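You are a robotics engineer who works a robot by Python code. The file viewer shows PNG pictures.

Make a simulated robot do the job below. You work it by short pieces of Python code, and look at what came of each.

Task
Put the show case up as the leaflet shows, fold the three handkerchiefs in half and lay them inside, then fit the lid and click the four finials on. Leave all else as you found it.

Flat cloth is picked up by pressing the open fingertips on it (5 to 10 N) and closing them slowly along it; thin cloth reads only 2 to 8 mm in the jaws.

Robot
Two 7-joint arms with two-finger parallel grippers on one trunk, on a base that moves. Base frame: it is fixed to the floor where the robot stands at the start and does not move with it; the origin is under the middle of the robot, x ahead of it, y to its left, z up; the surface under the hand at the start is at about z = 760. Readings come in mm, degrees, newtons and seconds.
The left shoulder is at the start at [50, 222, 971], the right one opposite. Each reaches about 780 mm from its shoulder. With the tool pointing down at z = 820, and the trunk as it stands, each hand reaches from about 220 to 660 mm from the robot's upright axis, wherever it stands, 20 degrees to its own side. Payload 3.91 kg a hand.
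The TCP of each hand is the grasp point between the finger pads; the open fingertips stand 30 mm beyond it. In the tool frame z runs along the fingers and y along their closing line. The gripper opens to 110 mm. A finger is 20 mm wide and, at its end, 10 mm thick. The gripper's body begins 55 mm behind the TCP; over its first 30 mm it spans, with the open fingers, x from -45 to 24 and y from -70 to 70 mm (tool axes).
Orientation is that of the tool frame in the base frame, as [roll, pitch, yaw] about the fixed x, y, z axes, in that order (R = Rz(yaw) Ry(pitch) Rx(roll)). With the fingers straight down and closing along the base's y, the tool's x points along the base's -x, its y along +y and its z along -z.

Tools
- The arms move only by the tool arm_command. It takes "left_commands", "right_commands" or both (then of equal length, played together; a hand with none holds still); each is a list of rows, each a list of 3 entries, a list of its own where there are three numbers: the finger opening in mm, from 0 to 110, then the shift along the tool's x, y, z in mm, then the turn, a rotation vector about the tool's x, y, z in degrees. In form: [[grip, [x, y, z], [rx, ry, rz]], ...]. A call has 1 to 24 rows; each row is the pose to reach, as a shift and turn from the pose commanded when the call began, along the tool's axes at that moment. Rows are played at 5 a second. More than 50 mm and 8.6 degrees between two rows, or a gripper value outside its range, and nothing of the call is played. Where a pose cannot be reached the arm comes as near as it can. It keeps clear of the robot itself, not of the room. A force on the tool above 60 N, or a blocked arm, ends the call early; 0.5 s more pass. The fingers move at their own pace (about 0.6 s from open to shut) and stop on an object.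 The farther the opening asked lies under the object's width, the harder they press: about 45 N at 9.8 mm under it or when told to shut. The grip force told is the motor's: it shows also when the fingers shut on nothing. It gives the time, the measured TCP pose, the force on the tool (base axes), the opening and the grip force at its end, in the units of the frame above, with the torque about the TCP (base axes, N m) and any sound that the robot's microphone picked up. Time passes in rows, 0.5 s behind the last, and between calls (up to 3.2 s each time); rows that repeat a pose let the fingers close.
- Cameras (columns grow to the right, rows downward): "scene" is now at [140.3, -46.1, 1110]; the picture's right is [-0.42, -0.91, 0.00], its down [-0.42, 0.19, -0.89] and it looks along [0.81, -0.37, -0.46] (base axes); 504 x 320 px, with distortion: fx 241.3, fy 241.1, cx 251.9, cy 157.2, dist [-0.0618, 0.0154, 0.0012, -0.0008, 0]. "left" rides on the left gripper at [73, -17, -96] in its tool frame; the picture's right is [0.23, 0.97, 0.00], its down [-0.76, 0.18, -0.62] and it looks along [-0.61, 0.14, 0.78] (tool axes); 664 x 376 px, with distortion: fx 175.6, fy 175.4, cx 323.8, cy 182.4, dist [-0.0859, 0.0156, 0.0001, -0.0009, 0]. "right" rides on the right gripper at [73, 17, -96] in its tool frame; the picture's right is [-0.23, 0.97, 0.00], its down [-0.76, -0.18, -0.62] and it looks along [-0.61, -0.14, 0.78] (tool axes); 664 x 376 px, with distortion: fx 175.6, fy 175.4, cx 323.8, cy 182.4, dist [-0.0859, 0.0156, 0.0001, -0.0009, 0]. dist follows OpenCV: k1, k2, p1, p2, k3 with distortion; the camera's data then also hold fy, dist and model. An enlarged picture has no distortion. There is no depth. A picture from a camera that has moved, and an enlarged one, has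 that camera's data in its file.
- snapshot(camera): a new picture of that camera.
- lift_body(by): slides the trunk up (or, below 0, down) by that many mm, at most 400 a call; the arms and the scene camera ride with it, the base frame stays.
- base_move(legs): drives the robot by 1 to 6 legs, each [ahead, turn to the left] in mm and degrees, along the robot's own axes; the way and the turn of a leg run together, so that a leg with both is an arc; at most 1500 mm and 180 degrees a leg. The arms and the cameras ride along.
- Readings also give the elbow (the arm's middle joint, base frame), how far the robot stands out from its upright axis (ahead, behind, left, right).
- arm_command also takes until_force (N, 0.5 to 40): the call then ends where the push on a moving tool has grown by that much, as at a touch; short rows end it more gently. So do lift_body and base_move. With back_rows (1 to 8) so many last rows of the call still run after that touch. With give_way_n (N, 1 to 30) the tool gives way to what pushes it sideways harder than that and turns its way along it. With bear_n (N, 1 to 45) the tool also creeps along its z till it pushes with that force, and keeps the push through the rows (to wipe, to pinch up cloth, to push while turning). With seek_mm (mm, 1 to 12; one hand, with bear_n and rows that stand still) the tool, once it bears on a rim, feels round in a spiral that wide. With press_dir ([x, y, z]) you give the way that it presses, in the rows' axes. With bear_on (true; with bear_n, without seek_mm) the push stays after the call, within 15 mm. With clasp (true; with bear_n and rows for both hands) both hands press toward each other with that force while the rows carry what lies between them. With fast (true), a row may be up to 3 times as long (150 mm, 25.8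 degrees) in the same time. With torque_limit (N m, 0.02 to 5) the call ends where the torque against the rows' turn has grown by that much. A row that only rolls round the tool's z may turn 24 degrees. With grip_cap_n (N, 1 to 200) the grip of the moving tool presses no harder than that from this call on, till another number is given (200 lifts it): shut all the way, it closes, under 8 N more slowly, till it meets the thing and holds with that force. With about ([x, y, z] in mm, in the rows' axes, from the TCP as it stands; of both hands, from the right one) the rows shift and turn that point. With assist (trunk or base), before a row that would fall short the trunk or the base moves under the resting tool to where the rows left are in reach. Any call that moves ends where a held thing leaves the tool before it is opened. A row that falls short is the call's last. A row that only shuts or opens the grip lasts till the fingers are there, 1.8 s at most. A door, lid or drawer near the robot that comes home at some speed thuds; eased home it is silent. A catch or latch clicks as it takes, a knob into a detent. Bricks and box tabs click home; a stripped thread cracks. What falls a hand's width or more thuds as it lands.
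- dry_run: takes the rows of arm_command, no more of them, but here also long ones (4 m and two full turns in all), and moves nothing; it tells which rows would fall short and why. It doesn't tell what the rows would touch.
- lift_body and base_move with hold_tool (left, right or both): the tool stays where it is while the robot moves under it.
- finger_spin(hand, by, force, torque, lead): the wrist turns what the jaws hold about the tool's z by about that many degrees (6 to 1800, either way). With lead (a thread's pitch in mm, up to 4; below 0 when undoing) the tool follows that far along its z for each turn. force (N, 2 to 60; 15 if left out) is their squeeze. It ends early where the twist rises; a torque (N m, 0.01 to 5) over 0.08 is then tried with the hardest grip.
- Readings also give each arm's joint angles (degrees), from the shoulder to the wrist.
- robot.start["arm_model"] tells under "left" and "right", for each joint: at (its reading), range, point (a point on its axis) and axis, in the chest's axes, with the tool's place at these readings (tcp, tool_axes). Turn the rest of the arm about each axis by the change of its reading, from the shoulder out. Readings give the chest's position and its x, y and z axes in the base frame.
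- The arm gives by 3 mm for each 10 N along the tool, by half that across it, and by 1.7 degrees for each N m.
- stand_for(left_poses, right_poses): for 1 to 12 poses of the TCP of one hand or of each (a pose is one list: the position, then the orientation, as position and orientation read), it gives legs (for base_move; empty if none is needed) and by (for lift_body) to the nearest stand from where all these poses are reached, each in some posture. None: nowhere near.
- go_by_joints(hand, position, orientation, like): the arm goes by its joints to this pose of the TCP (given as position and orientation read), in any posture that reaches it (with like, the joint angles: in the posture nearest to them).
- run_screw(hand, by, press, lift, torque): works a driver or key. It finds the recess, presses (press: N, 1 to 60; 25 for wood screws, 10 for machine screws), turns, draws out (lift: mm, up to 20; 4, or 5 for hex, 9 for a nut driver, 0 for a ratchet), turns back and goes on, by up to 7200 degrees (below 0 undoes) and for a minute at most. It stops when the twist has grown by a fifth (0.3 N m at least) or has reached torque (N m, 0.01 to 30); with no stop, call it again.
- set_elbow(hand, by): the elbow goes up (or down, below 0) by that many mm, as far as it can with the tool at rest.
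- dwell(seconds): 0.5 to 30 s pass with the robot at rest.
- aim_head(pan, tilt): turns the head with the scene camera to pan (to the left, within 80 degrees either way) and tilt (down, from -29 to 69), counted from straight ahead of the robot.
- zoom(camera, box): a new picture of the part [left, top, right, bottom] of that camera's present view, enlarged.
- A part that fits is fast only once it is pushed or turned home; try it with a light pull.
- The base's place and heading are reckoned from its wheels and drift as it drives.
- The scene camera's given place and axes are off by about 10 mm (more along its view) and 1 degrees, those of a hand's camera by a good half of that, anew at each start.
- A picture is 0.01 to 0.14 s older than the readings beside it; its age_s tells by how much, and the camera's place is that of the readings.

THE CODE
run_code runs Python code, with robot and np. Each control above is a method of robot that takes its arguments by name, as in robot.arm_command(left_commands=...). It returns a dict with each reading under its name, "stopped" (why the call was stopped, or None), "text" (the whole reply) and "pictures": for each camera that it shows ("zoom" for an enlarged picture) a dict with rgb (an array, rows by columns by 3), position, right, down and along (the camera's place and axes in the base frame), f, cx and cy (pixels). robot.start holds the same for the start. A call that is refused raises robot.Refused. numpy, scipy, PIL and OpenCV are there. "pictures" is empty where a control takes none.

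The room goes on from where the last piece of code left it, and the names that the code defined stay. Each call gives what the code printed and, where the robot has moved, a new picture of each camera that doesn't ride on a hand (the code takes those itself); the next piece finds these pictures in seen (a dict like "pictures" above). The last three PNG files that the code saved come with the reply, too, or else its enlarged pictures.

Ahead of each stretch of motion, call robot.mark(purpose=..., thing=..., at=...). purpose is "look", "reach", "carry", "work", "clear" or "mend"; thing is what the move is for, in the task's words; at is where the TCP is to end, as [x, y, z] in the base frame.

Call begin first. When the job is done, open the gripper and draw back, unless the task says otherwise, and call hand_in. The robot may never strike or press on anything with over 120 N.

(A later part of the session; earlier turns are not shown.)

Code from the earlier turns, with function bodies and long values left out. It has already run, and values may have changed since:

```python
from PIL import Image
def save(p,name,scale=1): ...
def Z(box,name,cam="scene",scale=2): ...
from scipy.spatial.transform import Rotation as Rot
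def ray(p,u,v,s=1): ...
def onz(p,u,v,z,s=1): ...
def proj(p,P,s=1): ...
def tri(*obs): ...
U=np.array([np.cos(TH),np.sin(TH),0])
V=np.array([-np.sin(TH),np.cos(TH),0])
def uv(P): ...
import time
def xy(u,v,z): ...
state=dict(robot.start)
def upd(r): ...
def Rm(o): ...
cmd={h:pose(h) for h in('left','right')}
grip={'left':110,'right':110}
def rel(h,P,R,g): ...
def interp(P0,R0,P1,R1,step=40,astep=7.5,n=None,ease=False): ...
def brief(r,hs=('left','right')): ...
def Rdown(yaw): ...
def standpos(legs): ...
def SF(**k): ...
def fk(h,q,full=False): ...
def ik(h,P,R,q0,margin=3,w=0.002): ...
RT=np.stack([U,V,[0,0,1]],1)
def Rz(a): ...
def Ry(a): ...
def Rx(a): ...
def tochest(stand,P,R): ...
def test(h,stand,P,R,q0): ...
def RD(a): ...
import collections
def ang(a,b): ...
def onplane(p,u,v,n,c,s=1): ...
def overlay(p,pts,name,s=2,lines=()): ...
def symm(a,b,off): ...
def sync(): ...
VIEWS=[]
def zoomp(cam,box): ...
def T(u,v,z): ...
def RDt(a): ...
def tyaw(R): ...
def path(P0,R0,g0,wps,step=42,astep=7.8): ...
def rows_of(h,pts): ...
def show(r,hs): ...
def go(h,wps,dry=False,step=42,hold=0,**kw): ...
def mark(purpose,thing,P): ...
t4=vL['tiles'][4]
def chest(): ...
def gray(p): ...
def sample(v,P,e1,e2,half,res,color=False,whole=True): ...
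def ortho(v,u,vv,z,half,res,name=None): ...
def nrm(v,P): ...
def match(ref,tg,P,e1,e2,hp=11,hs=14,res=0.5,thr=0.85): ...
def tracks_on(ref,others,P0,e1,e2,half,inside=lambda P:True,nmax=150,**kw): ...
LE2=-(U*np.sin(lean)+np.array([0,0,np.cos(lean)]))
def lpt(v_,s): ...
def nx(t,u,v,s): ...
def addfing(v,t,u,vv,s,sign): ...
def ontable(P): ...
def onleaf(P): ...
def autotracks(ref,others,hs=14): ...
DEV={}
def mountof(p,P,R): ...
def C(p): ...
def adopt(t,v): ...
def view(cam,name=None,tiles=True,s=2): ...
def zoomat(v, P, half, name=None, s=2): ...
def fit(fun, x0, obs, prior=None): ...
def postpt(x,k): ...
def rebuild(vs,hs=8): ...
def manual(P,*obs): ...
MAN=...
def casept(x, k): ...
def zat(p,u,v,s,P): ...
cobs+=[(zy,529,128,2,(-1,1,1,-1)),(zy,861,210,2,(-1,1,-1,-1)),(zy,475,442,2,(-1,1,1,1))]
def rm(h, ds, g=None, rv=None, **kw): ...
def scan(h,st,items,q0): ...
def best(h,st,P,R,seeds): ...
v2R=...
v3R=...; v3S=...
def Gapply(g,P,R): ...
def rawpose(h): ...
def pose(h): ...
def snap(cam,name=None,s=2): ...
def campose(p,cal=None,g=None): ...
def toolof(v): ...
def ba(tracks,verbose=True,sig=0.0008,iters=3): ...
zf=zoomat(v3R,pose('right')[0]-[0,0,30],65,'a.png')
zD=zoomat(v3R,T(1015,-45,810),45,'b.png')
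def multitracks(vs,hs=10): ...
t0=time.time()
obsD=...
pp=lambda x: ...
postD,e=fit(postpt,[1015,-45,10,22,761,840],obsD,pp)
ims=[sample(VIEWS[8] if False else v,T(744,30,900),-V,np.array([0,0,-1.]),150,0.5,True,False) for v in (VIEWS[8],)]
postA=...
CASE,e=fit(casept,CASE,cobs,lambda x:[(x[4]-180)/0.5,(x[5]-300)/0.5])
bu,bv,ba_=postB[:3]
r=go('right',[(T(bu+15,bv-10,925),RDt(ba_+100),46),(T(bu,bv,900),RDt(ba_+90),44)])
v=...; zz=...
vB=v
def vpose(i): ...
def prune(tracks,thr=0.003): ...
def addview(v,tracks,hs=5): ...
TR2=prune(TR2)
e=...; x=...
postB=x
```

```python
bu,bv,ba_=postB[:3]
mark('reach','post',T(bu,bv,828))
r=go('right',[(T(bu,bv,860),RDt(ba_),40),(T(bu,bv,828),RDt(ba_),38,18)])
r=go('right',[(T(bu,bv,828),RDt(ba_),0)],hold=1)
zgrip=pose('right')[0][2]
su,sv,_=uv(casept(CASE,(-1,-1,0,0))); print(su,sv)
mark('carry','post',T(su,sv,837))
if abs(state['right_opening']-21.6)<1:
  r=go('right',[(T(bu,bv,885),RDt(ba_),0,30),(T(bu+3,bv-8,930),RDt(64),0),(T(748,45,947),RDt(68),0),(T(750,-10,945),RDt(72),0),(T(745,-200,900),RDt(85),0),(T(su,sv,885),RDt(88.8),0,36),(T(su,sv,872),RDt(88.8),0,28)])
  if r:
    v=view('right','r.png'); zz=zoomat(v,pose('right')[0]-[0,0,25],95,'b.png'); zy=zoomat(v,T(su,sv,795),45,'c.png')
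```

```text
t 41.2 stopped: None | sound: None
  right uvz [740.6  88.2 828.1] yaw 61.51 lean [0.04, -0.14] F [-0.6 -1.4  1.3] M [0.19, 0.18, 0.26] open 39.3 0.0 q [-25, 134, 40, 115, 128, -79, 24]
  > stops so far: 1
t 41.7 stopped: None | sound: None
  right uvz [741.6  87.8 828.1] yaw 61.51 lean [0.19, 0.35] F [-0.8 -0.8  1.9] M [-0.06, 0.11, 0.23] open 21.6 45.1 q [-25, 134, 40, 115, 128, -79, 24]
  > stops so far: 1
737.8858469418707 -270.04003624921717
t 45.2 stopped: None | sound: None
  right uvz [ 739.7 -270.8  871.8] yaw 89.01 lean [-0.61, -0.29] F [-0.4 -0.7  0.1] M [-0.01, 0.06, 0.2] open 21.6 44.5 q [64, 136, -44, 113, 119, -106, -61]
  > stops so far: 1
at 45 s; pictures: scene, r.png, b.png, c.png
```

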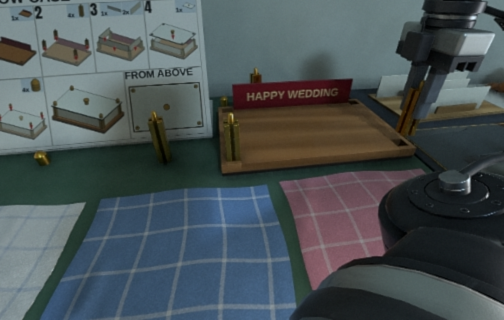

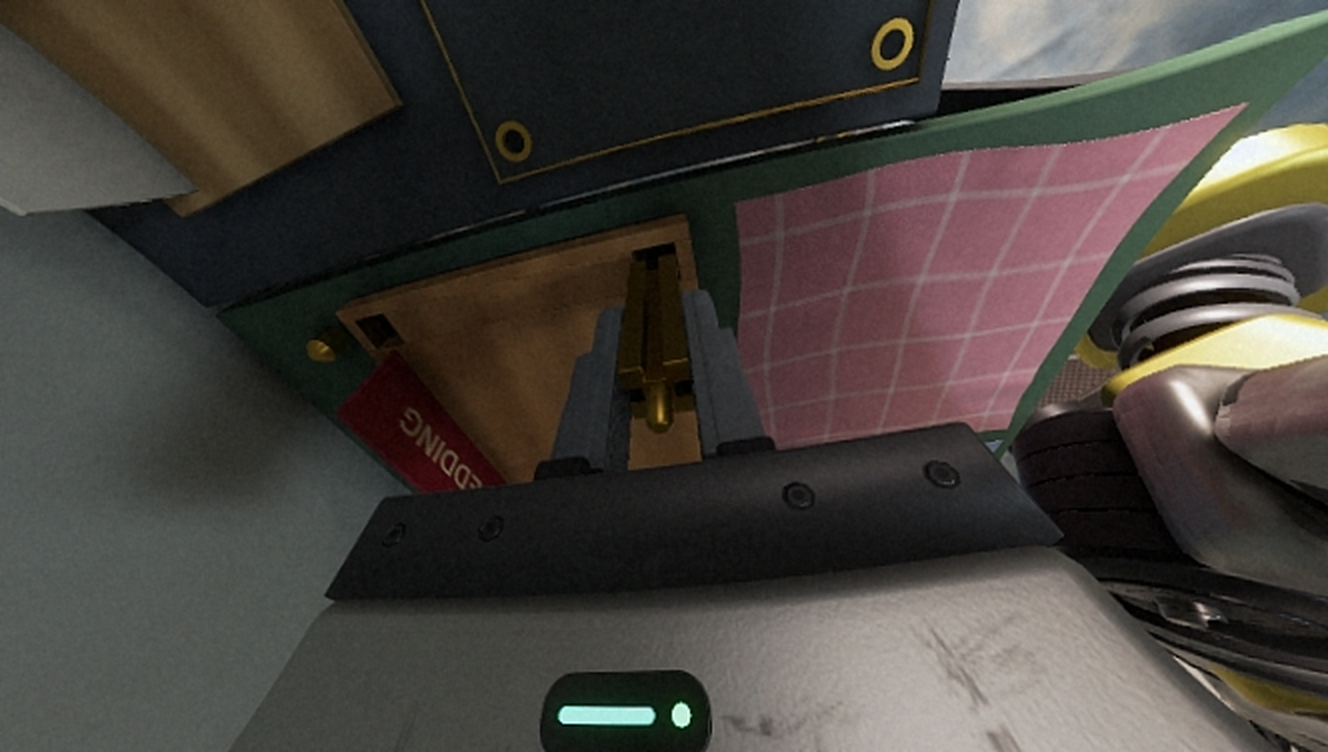

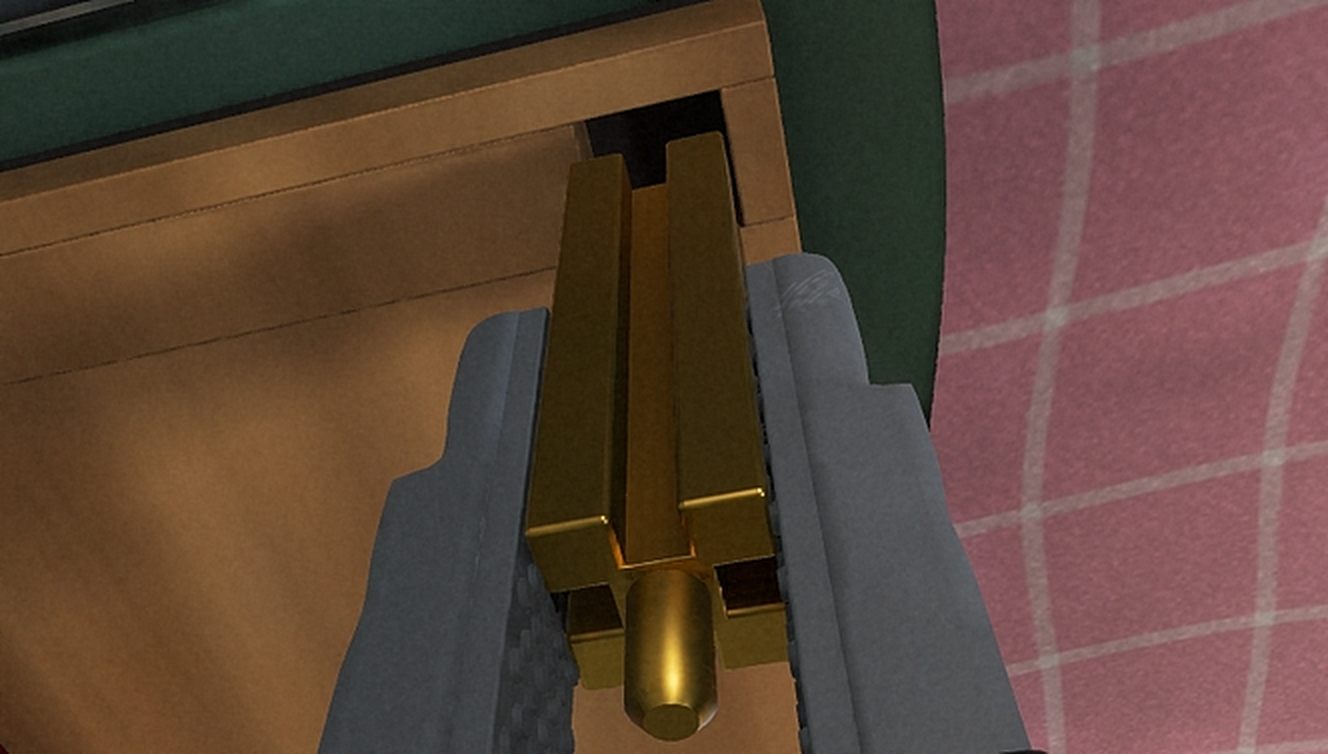

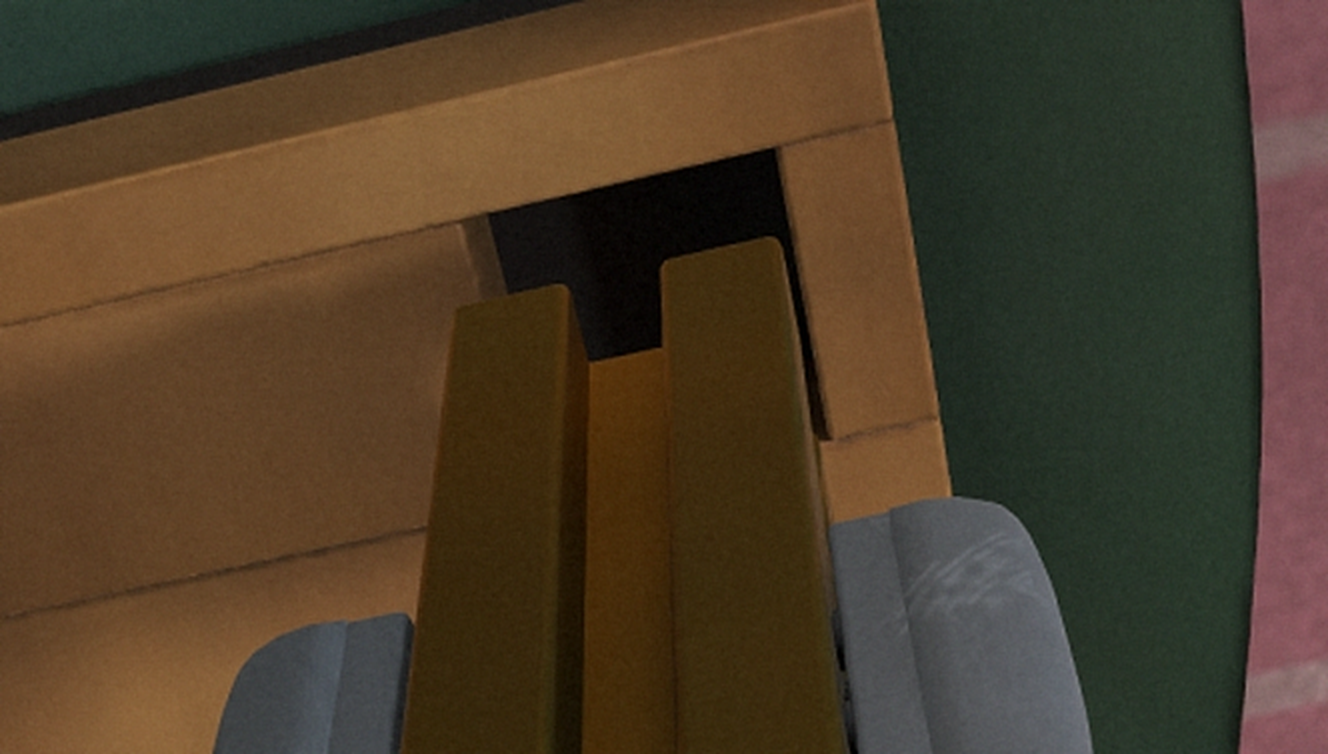

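```python
def align(v,zy,sock,foot,zz=None,top=None,zfoot=None):
    S=[uv(onz(C(zy),a,b,785.2,2)) for a,b in sock]; print('socket',np.round(S,2)[:,:2].tolist())
    F=[uv(onz(C(zy),a,b,zfoot,2)) for a,b in foot]; print('foot',np.round(F,2)[:,:2].tolist(),zfoot)
    if top: Tp=[uv(onz(C(zz),a,b,zfoot+79,2)) for a,b in top]; print('top',np.round(Tp,2)[:,:2].tolist())
    ms=(S[0]+S[1])/2; mf=(F[0]+F[1])/2; d=S[1]-S[0]; e=F[1]-F[0]
    print('near-edge mids',np.round(ms,2)[:2].tolist(),np.round(mf,2)[:2].tolist(),'len',round(np.linalg.norm(d),2),round(np.linalg.norm(e),2),'ang',np.degrees(np.arctan2(d[1],d[0])).round(2),np.degrees(np.arctan2(e[1],e[0])).round(2))
    P,R=toolof(v); print('tool',np.round(uv(P),2).tolist(),'yaw',round(tyaw(R),2),'lean',np.round(np.degrees((RT.T@R[:,2])[:2]),2).tolist())
vFR=v
align(v,zy,[(457,223),(777,148),(831,438)],[(456,309),(779,234)],zz,[(525,531),(766,486)],toolof(v)[0][2]-(zgrip-761.3))
cobs+=[(zy,457,223,2,(-1,-1,1,-1)),(zy,777,148,2,(-1,-1,-1,-1)),(zy,831,438,2,(-1,-1,-1,1))]
```

```text
socket [[750.21, -281.43], [726.68, -281.08], [727.06, -258.31]]
foot [[749.11, -282.75], [727.43, -282.5]] 804.4859222788947
top [[750.33, -281.82], [728.51, -281.58]]
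near-edge mids [738.45, -281.25] [738.27, -282.62] len 23.54 21.68 ang 179.16 179.32
tool [739.62, -271.01, 871.29] yaw 88.99 lean [-0.59, -0.28]
at 45 s; pictures: none, as the robot has not moved
```

```python
def insert(h,d,rv,travel,gap,f=10):
    zs=[gap*0.4,gap*0.75,gap-1]+list(np.arange(gap+3,travel+5.1,4))
    k=[0.6,1,1]+[1]*(len(zs)-3)
    return rm(h,[(d[0]*a,d[1]*a,-z) for a,z in zip(k,zs)],rv=[np.array(rv)*a for a in k],until_force=f)
mark('carry','post',T(738.6,-269.5,837))
r=insert('right',(-0.8,1.3),(0.67,-0.83,-0.15),34.7,19.3)
```

```text
t 47.2 stopped: None | sound: None
  right uvz [ 738.5 -269.   837.1] yaw 88.91 lean [0.71, 0.39] F [ 0.5 -3.4  7.5] M [-0.15, 0.04, 0.06] open 21.6 45.0 q [68, 137, -52, 118, 115, -101, -60]
  > stops so far: 1
at 47 s; pictures: scene
```

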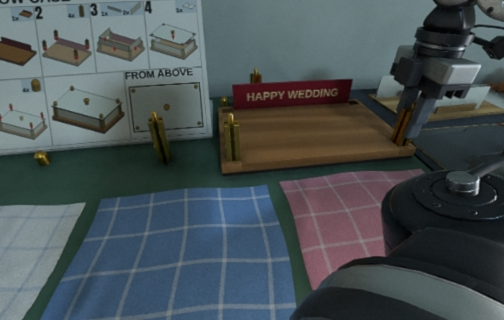

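```python
EST={h:pose(h) for h in('left','right')}
EST['right']=(EST['right'][0]+[0,0,-4.5],EST['right'][1])
def blend(a,b,k): return (a[0]+(b[0]-a[0])*k, a[1]@Rot.from_rotvec(Rot.from_matrix(a[1].T@b[1]).as_rotvec()*k).as_matrix())
def after(h,r,row,kw):
    P,R=EST[h]; pred=(P+R@np.array(row[1]),R@Rot.from_rotvec(row[2],degrees=True).as_matrix()); m=pose(h); F=np.array(state[h+'_wrist_force'])
    if r['stopped']: EST[h]=m
    elif 'bear_n' in kw: EST[h]=(m[0]-np.array([0,0,0.5*F[2]]),pred[1])
    elif np.linalg.norm(F)>4.5: EST[h]=pred
    else:
        if np.linalg.norm(pred[0]-m[0])>3: print('  tracking off by',uv(m[0])-uv(pred[0])); EST[h]=m
        else: EST[h]=blend(pred,m,0.35)
def rows_of(h,pts):
    cmd[h]=EST[h]; return [rel(h,P,R,g) for P,R,g in pts]
def go(h,wps,dry=False,step=42,hold=0,force=False,**kw):
    pts=path(*EST[h],grip[h],wps,step); pts+=[pts[-1]]*hold
    rows=rows_of(h,pts)
    if len(rows)>24: print('too many rows',len(rows)); return None
    d=robot.dry_run(**{h+'_commands':rows})['text']
    if dry or 'every row is in reach' not in d:
        print(len(rows),'rows;',d)
        if dry or not force: return None
    r=upd(robot.arm_command(**{h+'_commands':rows},**kw)); grip[h]=pts[-1][2]; show(r,[h]); after(h,r,rows[-1],kw); return r
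def rm(h,ds,g=None,rv=None,**kw):
    R=EST[h][1]; rows=[]
    for i,d in enumerate(ds):
        gi=(g[i] if isinstance(g,(list,tuple)) else g) if g is not None else grip[h]
        r_=[0,0,0] if rv is None else [float(x) for x in R.T@RT@np.array(rv[i],float)]
        rows.append([float(gi),[float(x) for x in R.T@RT@np.array(d,float)],r_])
    r=upd(robot.arm_command(**{h+'_commands':rows},**kw)); grip[h]=rows[-1][0]; show(r,[h]); after(h,r,rows[-1],kw); return r
def RTilt(yaw,tilt):
    # closing line across the direction `yaw`; positive tilt points the fingers away from the camera's side
    return RT@Rz(yaw)@Ry(-tilt)@Rdown(180)
print(RT.T@RTilt(90,20)[:,2])
P,R=pose('right'); au,av,aa=postA[:3]
mark('clear','post',P+[0,0,70])
r=go('right',[(P+[0,0,0.3],R,0),(P+[0,0,0.5],R,40),(P+[0,0,1],R,40),(P+[0,0,68],R,42,35)])
mark('reach','post',T(au,av,828))
r=go('right',[(T(750,-200,918),RTilt(90,4),42),(T(785,60,920),RTilt(aa+90,18),42),(T(au,av,905),RTilt(aa+90,20),42,32)])
if r:
    v=view('right','r.png'); zz=zoomat(v,T(au,av,820),55,'b.png')
```

```text
[-0.   0.3 -0.9]
t 49.0 stopped: None | sound: None
  right uvz [ 738.7 -268.1  907.2] yaw 88.91 lean [0.71, 0.39] F [0.2 0.7 1. ] M [-0.13, 0.07, -0.23] open 42.4 0.0 q [62, 136, -37, 109, 121, -110, -61]
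  > stops so far: 1
t 52.0 stopped: None | sound: None
  right uvz [792.1 149.7 907.7] yaw 95.11 lean [-1.94, 19.5] F [ 0.7 -0.3  1.1] M [-0.11, 0.16, 0.21] open 42.4 0.1 q [-27, 135, 44, 96, 137, -74, -22]
  > stops so far: 1
at 52 s; pictures: scene, r.png, b.png
```

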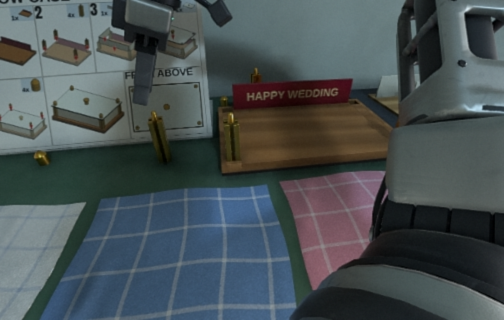

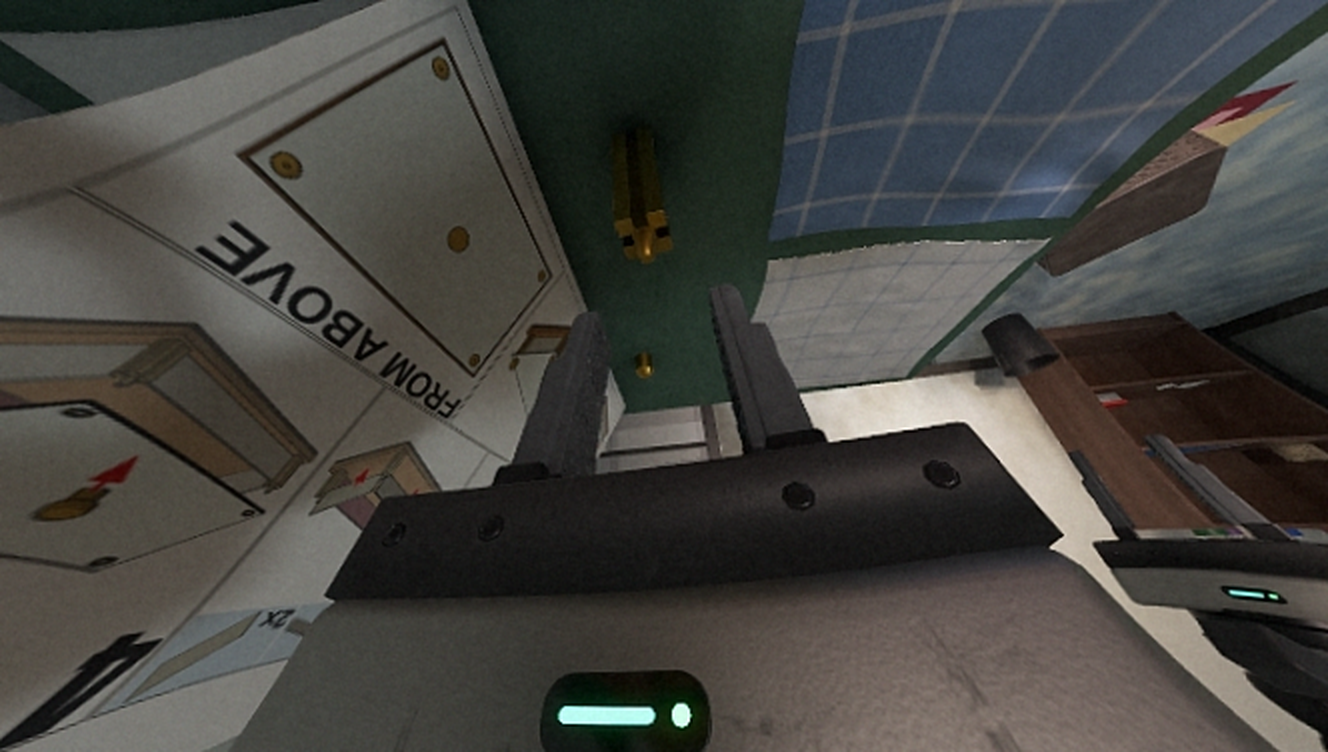

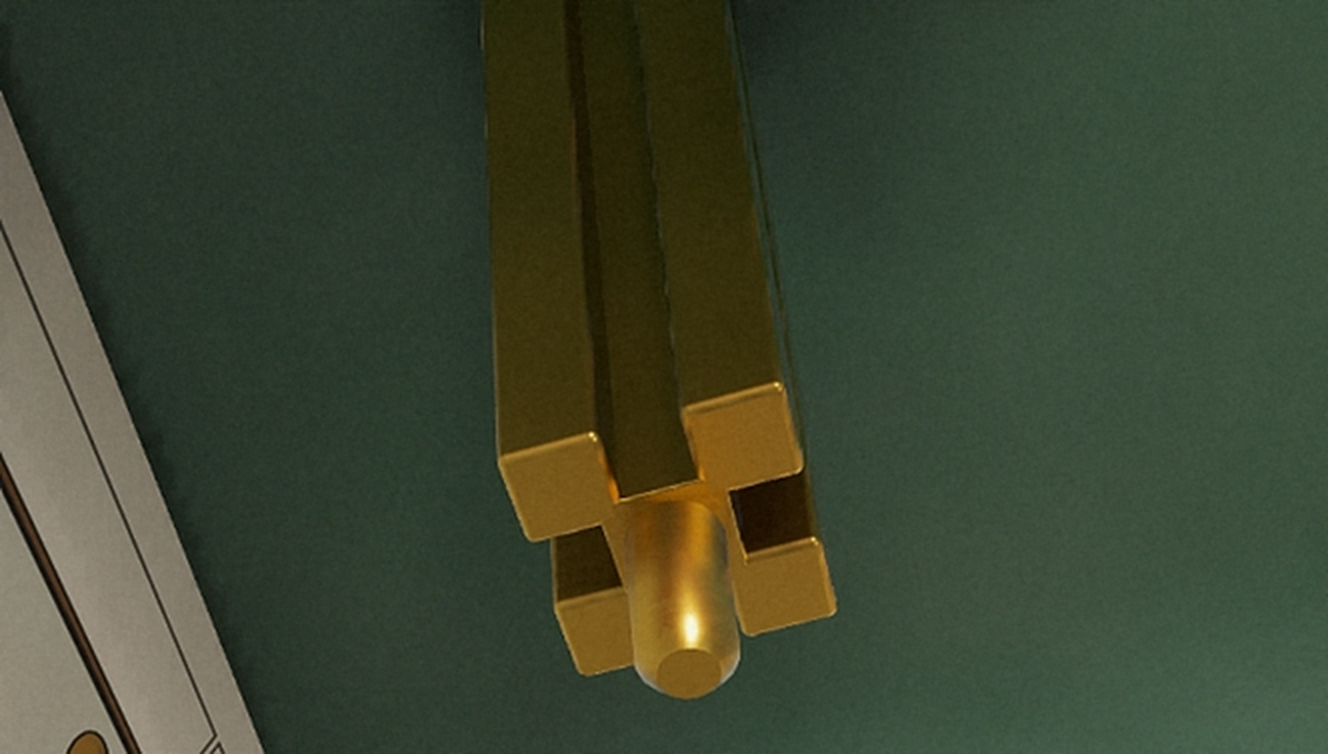

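```python
x,e=fit(postpt,[792,150,95,22,761,840],[(zz,497,456,2,(-1,-1,1)),(zz,783,379,2,(-1,1,1)),(zz,838,613,2,(1,1,1)),(zz,580,677,2,(1,-1,1))],pp); print('A',np.round(x,2).tolist(),e); postA=x
au,av,aa=x[:3]
assert abs(au-791.7)<2 and abs(av-149.9)<2 and abs(aa-95.4)<2
Pg=T(au,av,828)-RT@Rz(aa)@np.array([3,0,0])
mark('reach','post',Pg)
r=go('right',[(Pg+[0,0,32],RTilt(aa,20),40),(Pg,RTilt(aa,20),38,18)])
r=go('right',[(Pg,RTilt(aa,20),0)],hold=1)
zgrip=pose('right')[0][2]
CASE,e=fit(casept,CASE,cobs,lambda x:[(x[4]-180)/0.5,(x[5]-300)/0.5]); print(np.round(CASE,2).tolist())
su,sv,_=uv(casept(CASE,(1,1,0,0))); print(su,sv); cy=90+CASE[2]
mark('carry','post',T(su,sv-3,837))
if abs(state['right_opening']-21.6)<1:
  r=go('right',[(Pg+[0,0,50],RTilt(aa,20),0,30),(T(805,100,912),RTilt(93,20),0),(T(845,32,924),RTilt(90,20),0),(T(895,sv-3,924),RTilt(cy,20),0),(T(su,sv-3,922),RTilt(cy,20),0,20)])
  if r:
    v=view('right','r.png'); zz=zoomat(v,pose('right')[0]-[0,0,35],95,'b.png'); zy=zoomat(v,T(su,sv,815),50,'c.png')
```

```text
A [792.0, 148.6, 96.46, 21.8, 761.3, 840.3] [0.11, 0.09, 0.03, 0.09]
t 53.3 stopped: None | sound: None
  right uvz [792.7 145.4 828.6] yaw 96.31 lean [-2.36, 19.55] F [0.3 0.  0.9] M [-0.12, 0.03, 0.18] open 39.5 0.1 q [-32, 130, 40, 106, 130, -63, -21]
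  > stops so far: 1
t 53.7 stopped: None | sound: None
  right uvz [792.8 145.2 829.2] yaw 96.31 lean [-2.36, 19.55] F [ 0.4 -0.6 -0.1] M [0.04, 0.05, 0.17] open 21.6 44.8 q [-32, 130, 40, 106, 130, -63, -21]
  > stops so far: 1
[831.09, -121.82, -1.15, 785.05, 179.97, 300.16, 22.74]
924.0624913983268 26.428772751100322
t 56.1 stopped: None | sound: None
  right uvz [925.1  23.  922.5] yaw 89.11 lean [0.41, 19.78] F [-0.  -0.5  1.1] M [-0.0, 0.12, 0.1] open 21.6 44.9 q [-27, 124, 38, 73, 132, -89, -42]
  > stops so far: 1
at 56 s; pictures: scene, r.png, b.png, c.png
```

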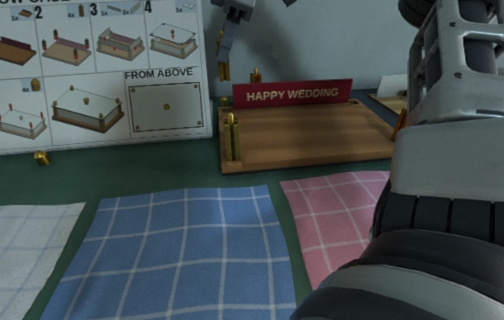

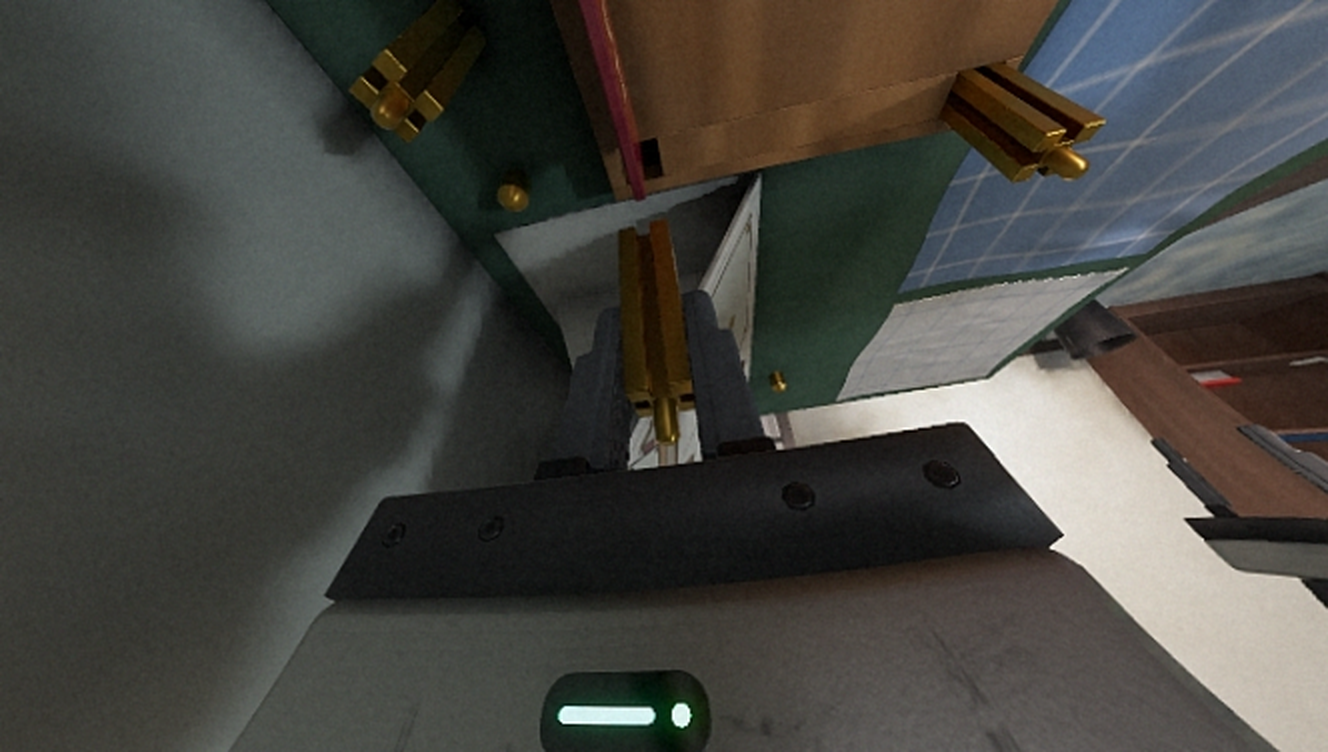

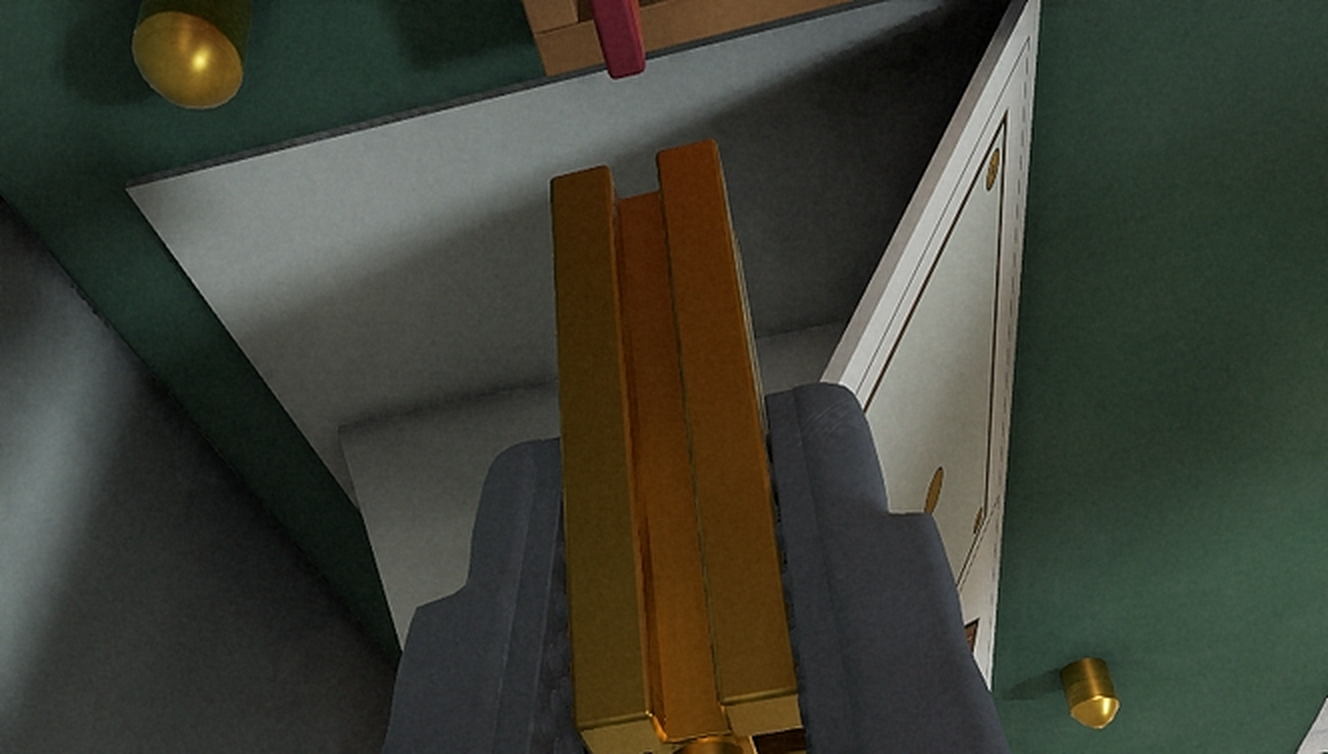

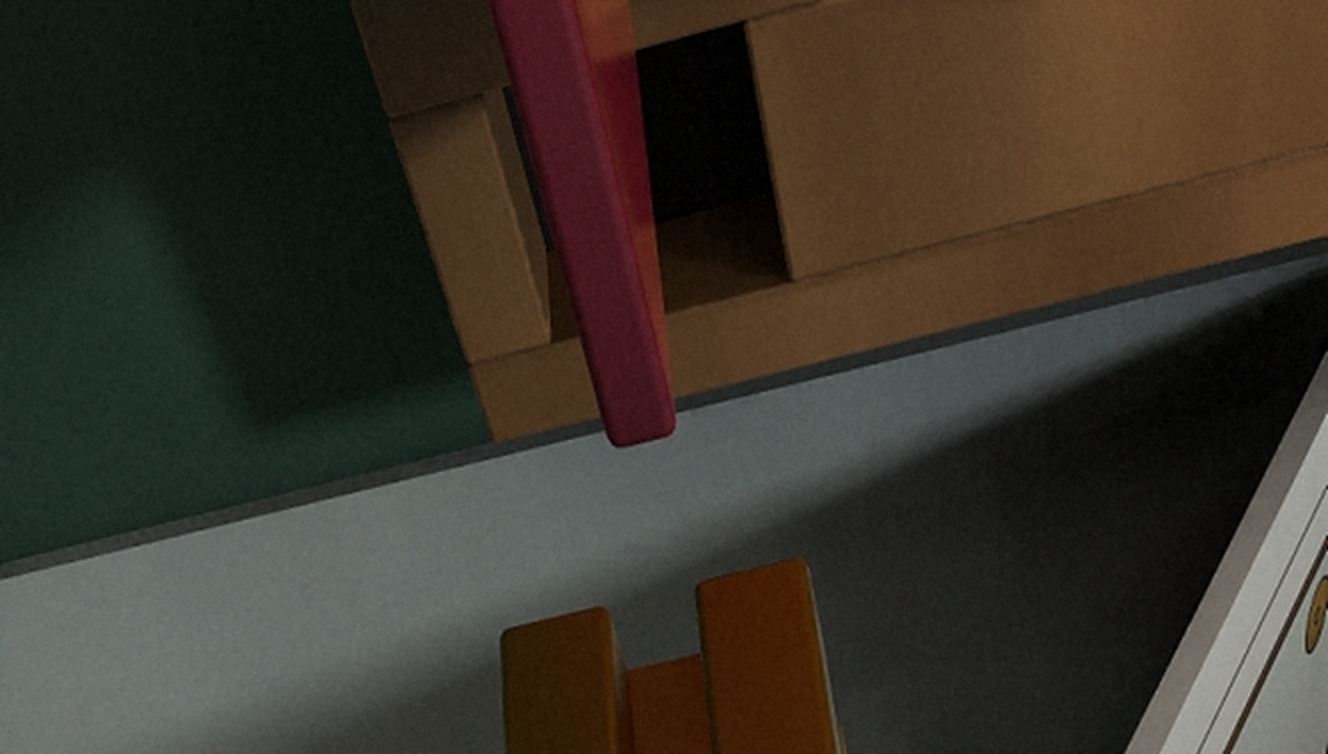

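```python
vBL=v
zfoot=toolof(v)[0][2]-(zgrip-761.3)
align(v,zy,[(482,95),(745,21),(790,280),(550,342)],[(501,632),(806,556)],zz,[(577,731),(797,693)],zfoot)
cobs+=[(zy,482,95,2,(1,1,1,-1)),(zy,745,21,2,(1,1,-1,-1)),(zy,790,280,2,(1,1,-1,1)),(zy,550,342,2,(1,1,1,1))]
X,e=tri((C(zy),676,432,2),(C(v3S),581,211,2.5)); print('panel top end',uv(X),e)
addview(v,TR2)
zF2=zz
```

```text
socket [[935.4, 14.84], [912.27, 15.13], [912.86, 37.88], [936.06, 37.52]]
foot [[935.79, 16.01], [914.0, 16.09]] 854.2039379639904
top [[935.5, 17.1], [914.36, 16.99]]
near-edge mids [923.84, 14.98] [924.9, 16.05] len 23.14 21.78 ang 179.28 179.79
tool [925.0, 22.76, 922.1] yaw 89.12 lean [0.41, 19.75]
panel top end [921.5  12.2 844. ] [0.7, 0.7]
matched 53
at 56 s; pictures: none, as the robot has not moved
```

```python
mark('carry','post',T(924.1,22,838))
r=insert('right',(-0.85,-1.05),(0.4,0,-0.4),zfoot-769.8,zfoot-785.2)
print(zgrip+9)
```

```text
t 60.3 stopped: None | sound: None
  right uvz [923.8  22.2 838.2] yaw 88.71 lean [0.76, 20.24] F [ 0.6 -2.3  7.7] M [0.04, 0.11, 0.1] open 21.6 45.7 q [-29, 116, 34, 85, 126, -78, -40]
  > stops so far: 1
838.2
at 60 s; pictures: scene
```

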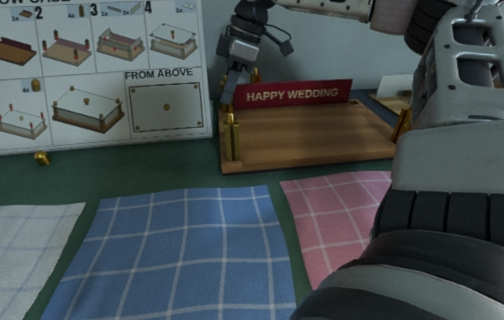

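```python
def release(h,thing,up=70,g=40,extra=[]):
    P,R=pose(h); R=EST[h][1]; P=np.array([EST[h][0][0],EST[h][0][1],P[2]-0.5])
    mark('clear',thing,P+[0,0,up] if not extra else extra[-1][0])
    return go(h,[(P,R,grip[h]),(P+[0,0,0.3],R,g),(P+[0,0,0.6],R,g),(P+[0,0,up],R,g,36)]+extra)
r=release('right','post',72)
du,dv,da=postD[:3]
mark('reach','post',T(du,dv,828))
r=go('right',[(T(930,-35,916),RTilt(80,13),42),(T(962,dv,912),RTilt(38,4),42),(T(du,dv,898),RTilt(da,0),42)])
if r:
    v=view('right','r.png'); zz=zoomat(v,T(du,dv,820),55,'b.png')
```

```text
t 62.6 stopped: None | sound: None
  right uvz [924.4  21.6 909. ] yaw 88.71 lean [0.76, 20.24] F [-1.4 -0.8 -0.8] M [-0.0, -0.08, -0.11] open 40.6 0.2 q [-27, 122, 38, 76, 130, -87, -41]
  > stops so far: 1
t 65.5 stopped: None | sound: None
  right uvz [996.2 -49.3 898.2] yaw 14.21 lean [-0.36, -0.2] F [-0.7 -2.   1.3] M [0.09, 0.0, 0.09] open 40.6 0.1 q [-39, 137, 26, 46, 131, -99, 11]
  > stops so far: 1
at 65 s; pictures: scene, r.png, b.png
```

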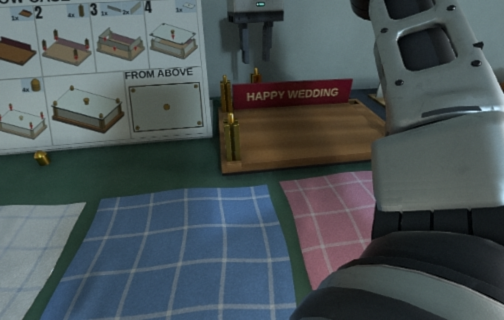

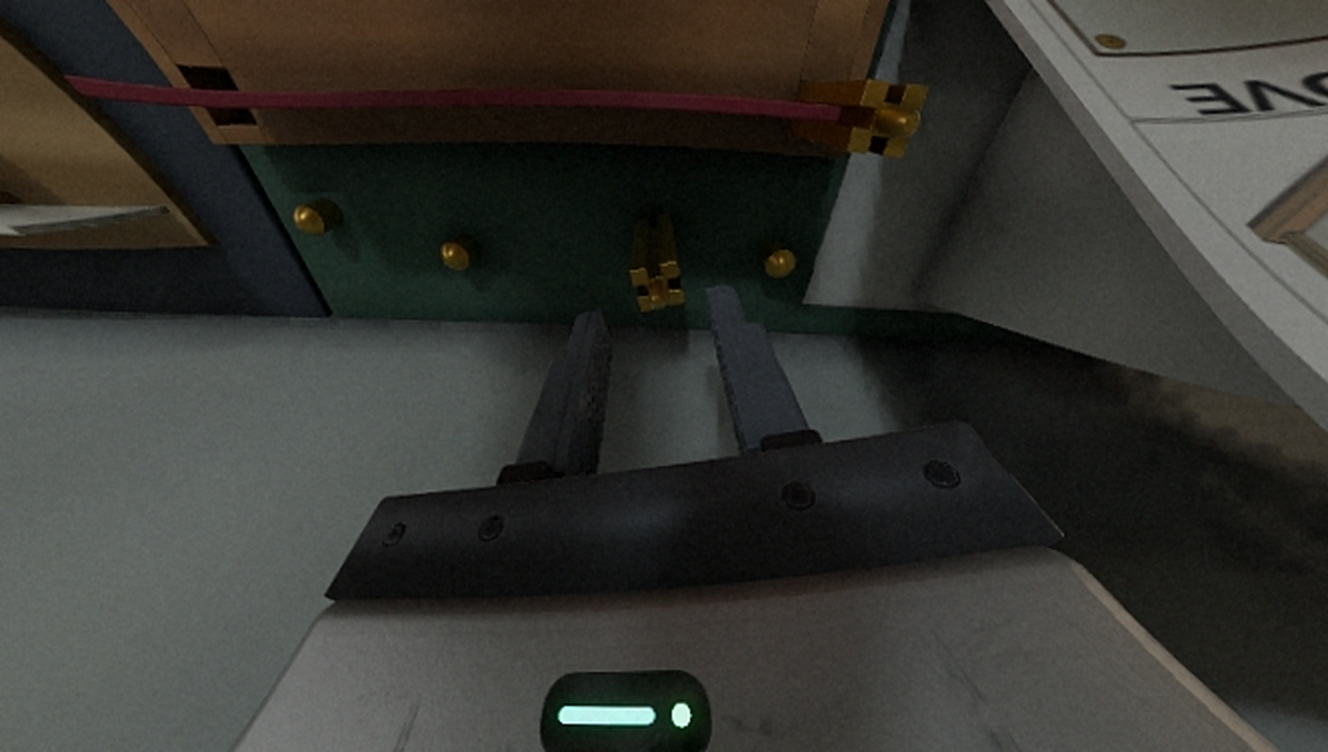

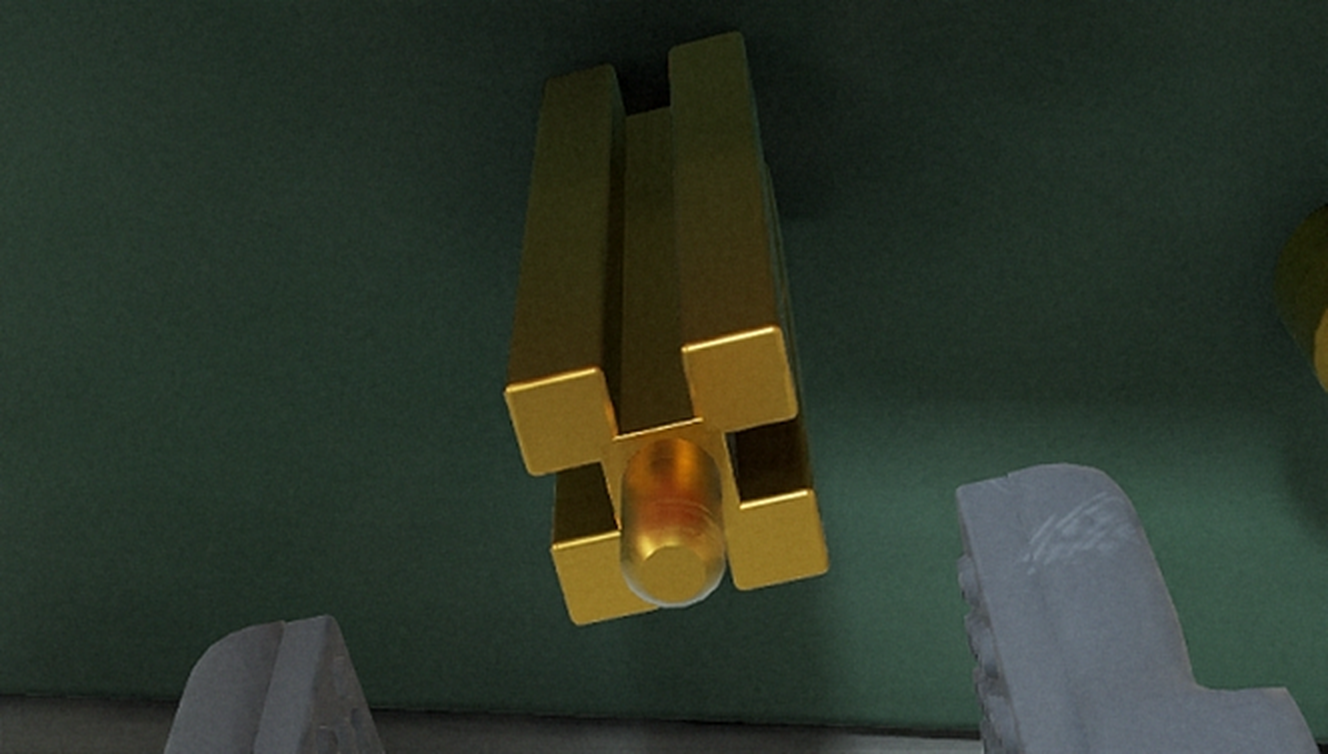

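```python
vD=v
x,e=fit(postpt,[996,-50,14.5,22,761,840],[(zz,504,387,2,(-1,-1,1)),(zz,780,324,2,(-1,1,1)),(zz,832,572,2,(1,1,1)),(zz,574,626,2,(1,-1,1)),(zz,547,78,2,(-1,-1,0)),(zz,742,29,2,(-1,1,0))],pp); print('D',np.round(x,2).tolist(),e); postD=x
du,dv,da=x[:3]
assert abs(du-996)<2 and abs(dv+50)<2 and abs(da-14.5)<2
fz=[zoomat(vD,T(*p),30) for p in ((1008,29,773),(1008,-181,773),(982,-271,773))]
Pg=T(du,dv,828)
mark('reach','post',Pg)
r=go('right',[(Pg+[0,0,32],RTilt(da,0),40),(Pg,RTilt(da,0),38,18)])
r=go('right',[(Pg,RTilt(da,0),0)],hold=1)
zgrip=pose('right')[0][2]
CASE,e=fit(casept,CASE,cobs,lambda x:[(x[4]-180)/0.5,(x[5]-300)/0.5]); print(np.round(CASE,2).tolist())
su,sv,_=uv(casept(CASE,(1,-1,0,0))); print(su,sv); cy=90+CASE[2]
mark('carry','post',T(su,sv,837))
if abs(state['right_opening']-21.6)<1:
  r=go('right',[(Pg+[0,0,50],RTilt(da,0),0,30),(T(980,-90,912),RTilt(22,0),0),(T(950,-170,924),RTilt(50,0),0),(T(su+3,sv+10,922),RTilt(cy-3,0),0),(T(su,sv,918),RTilt(cy,0),0,20)])
  if r:
    v=view('right','r.png'); zz=zoomat(v,pose('right')[0]-[0,0,35],95,'b.png'); zy=zoomat(v,T(su,sv,815),50,'c.png')
```

```text
D [995.17, -49.07, 14.78, 21.79, 761.29, 840.31] [0.1, 0.15, 0.06, 0.08, 0.35, 0.09]
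t 67.2 stopped: None | sound: None
  right uvz [995.5 -49.  828.5] yaw 14.71 lean [0.0, -0.0] F [-0.8 -1.1  1. ] M [0.16, 0.02, 0.29] open 37.4 0.1 q [-39, 132, 22, 59, 129, -87, 15]
  > stops so far: 1
t 68.0 stopped: None | sound: None
  right uvz [995.5 -49.  828.7] yaw 14.71 lean [0.12, -0.07] F [-0.8 -1.   1.2] M [0.17, 0.01, 0.27] open 21.6 45.0 q [-39, 132, 22, 59, 129, -87, 15]
  > stops so far: 1
[831.12, -121.82, -1.15, 785.04, 180.0, 300.17, 22.78]
918.0909271141194 -273.6831689300393
t 71.3 stopped: None | sound: None
  right uvz [ 918.3 -274.4  917.6] yaw 89.11 lean [0.0, 0.3] F [ 0.3 -0.2 -0.8] M [0.0, 0.19, 0.19] open 21.6 44.8 q [12, 120, -10, 64, 116, -106, -78]
  > stops so far: 1
at 71 s; pictures: scene, r.png, b.png, c.png
```

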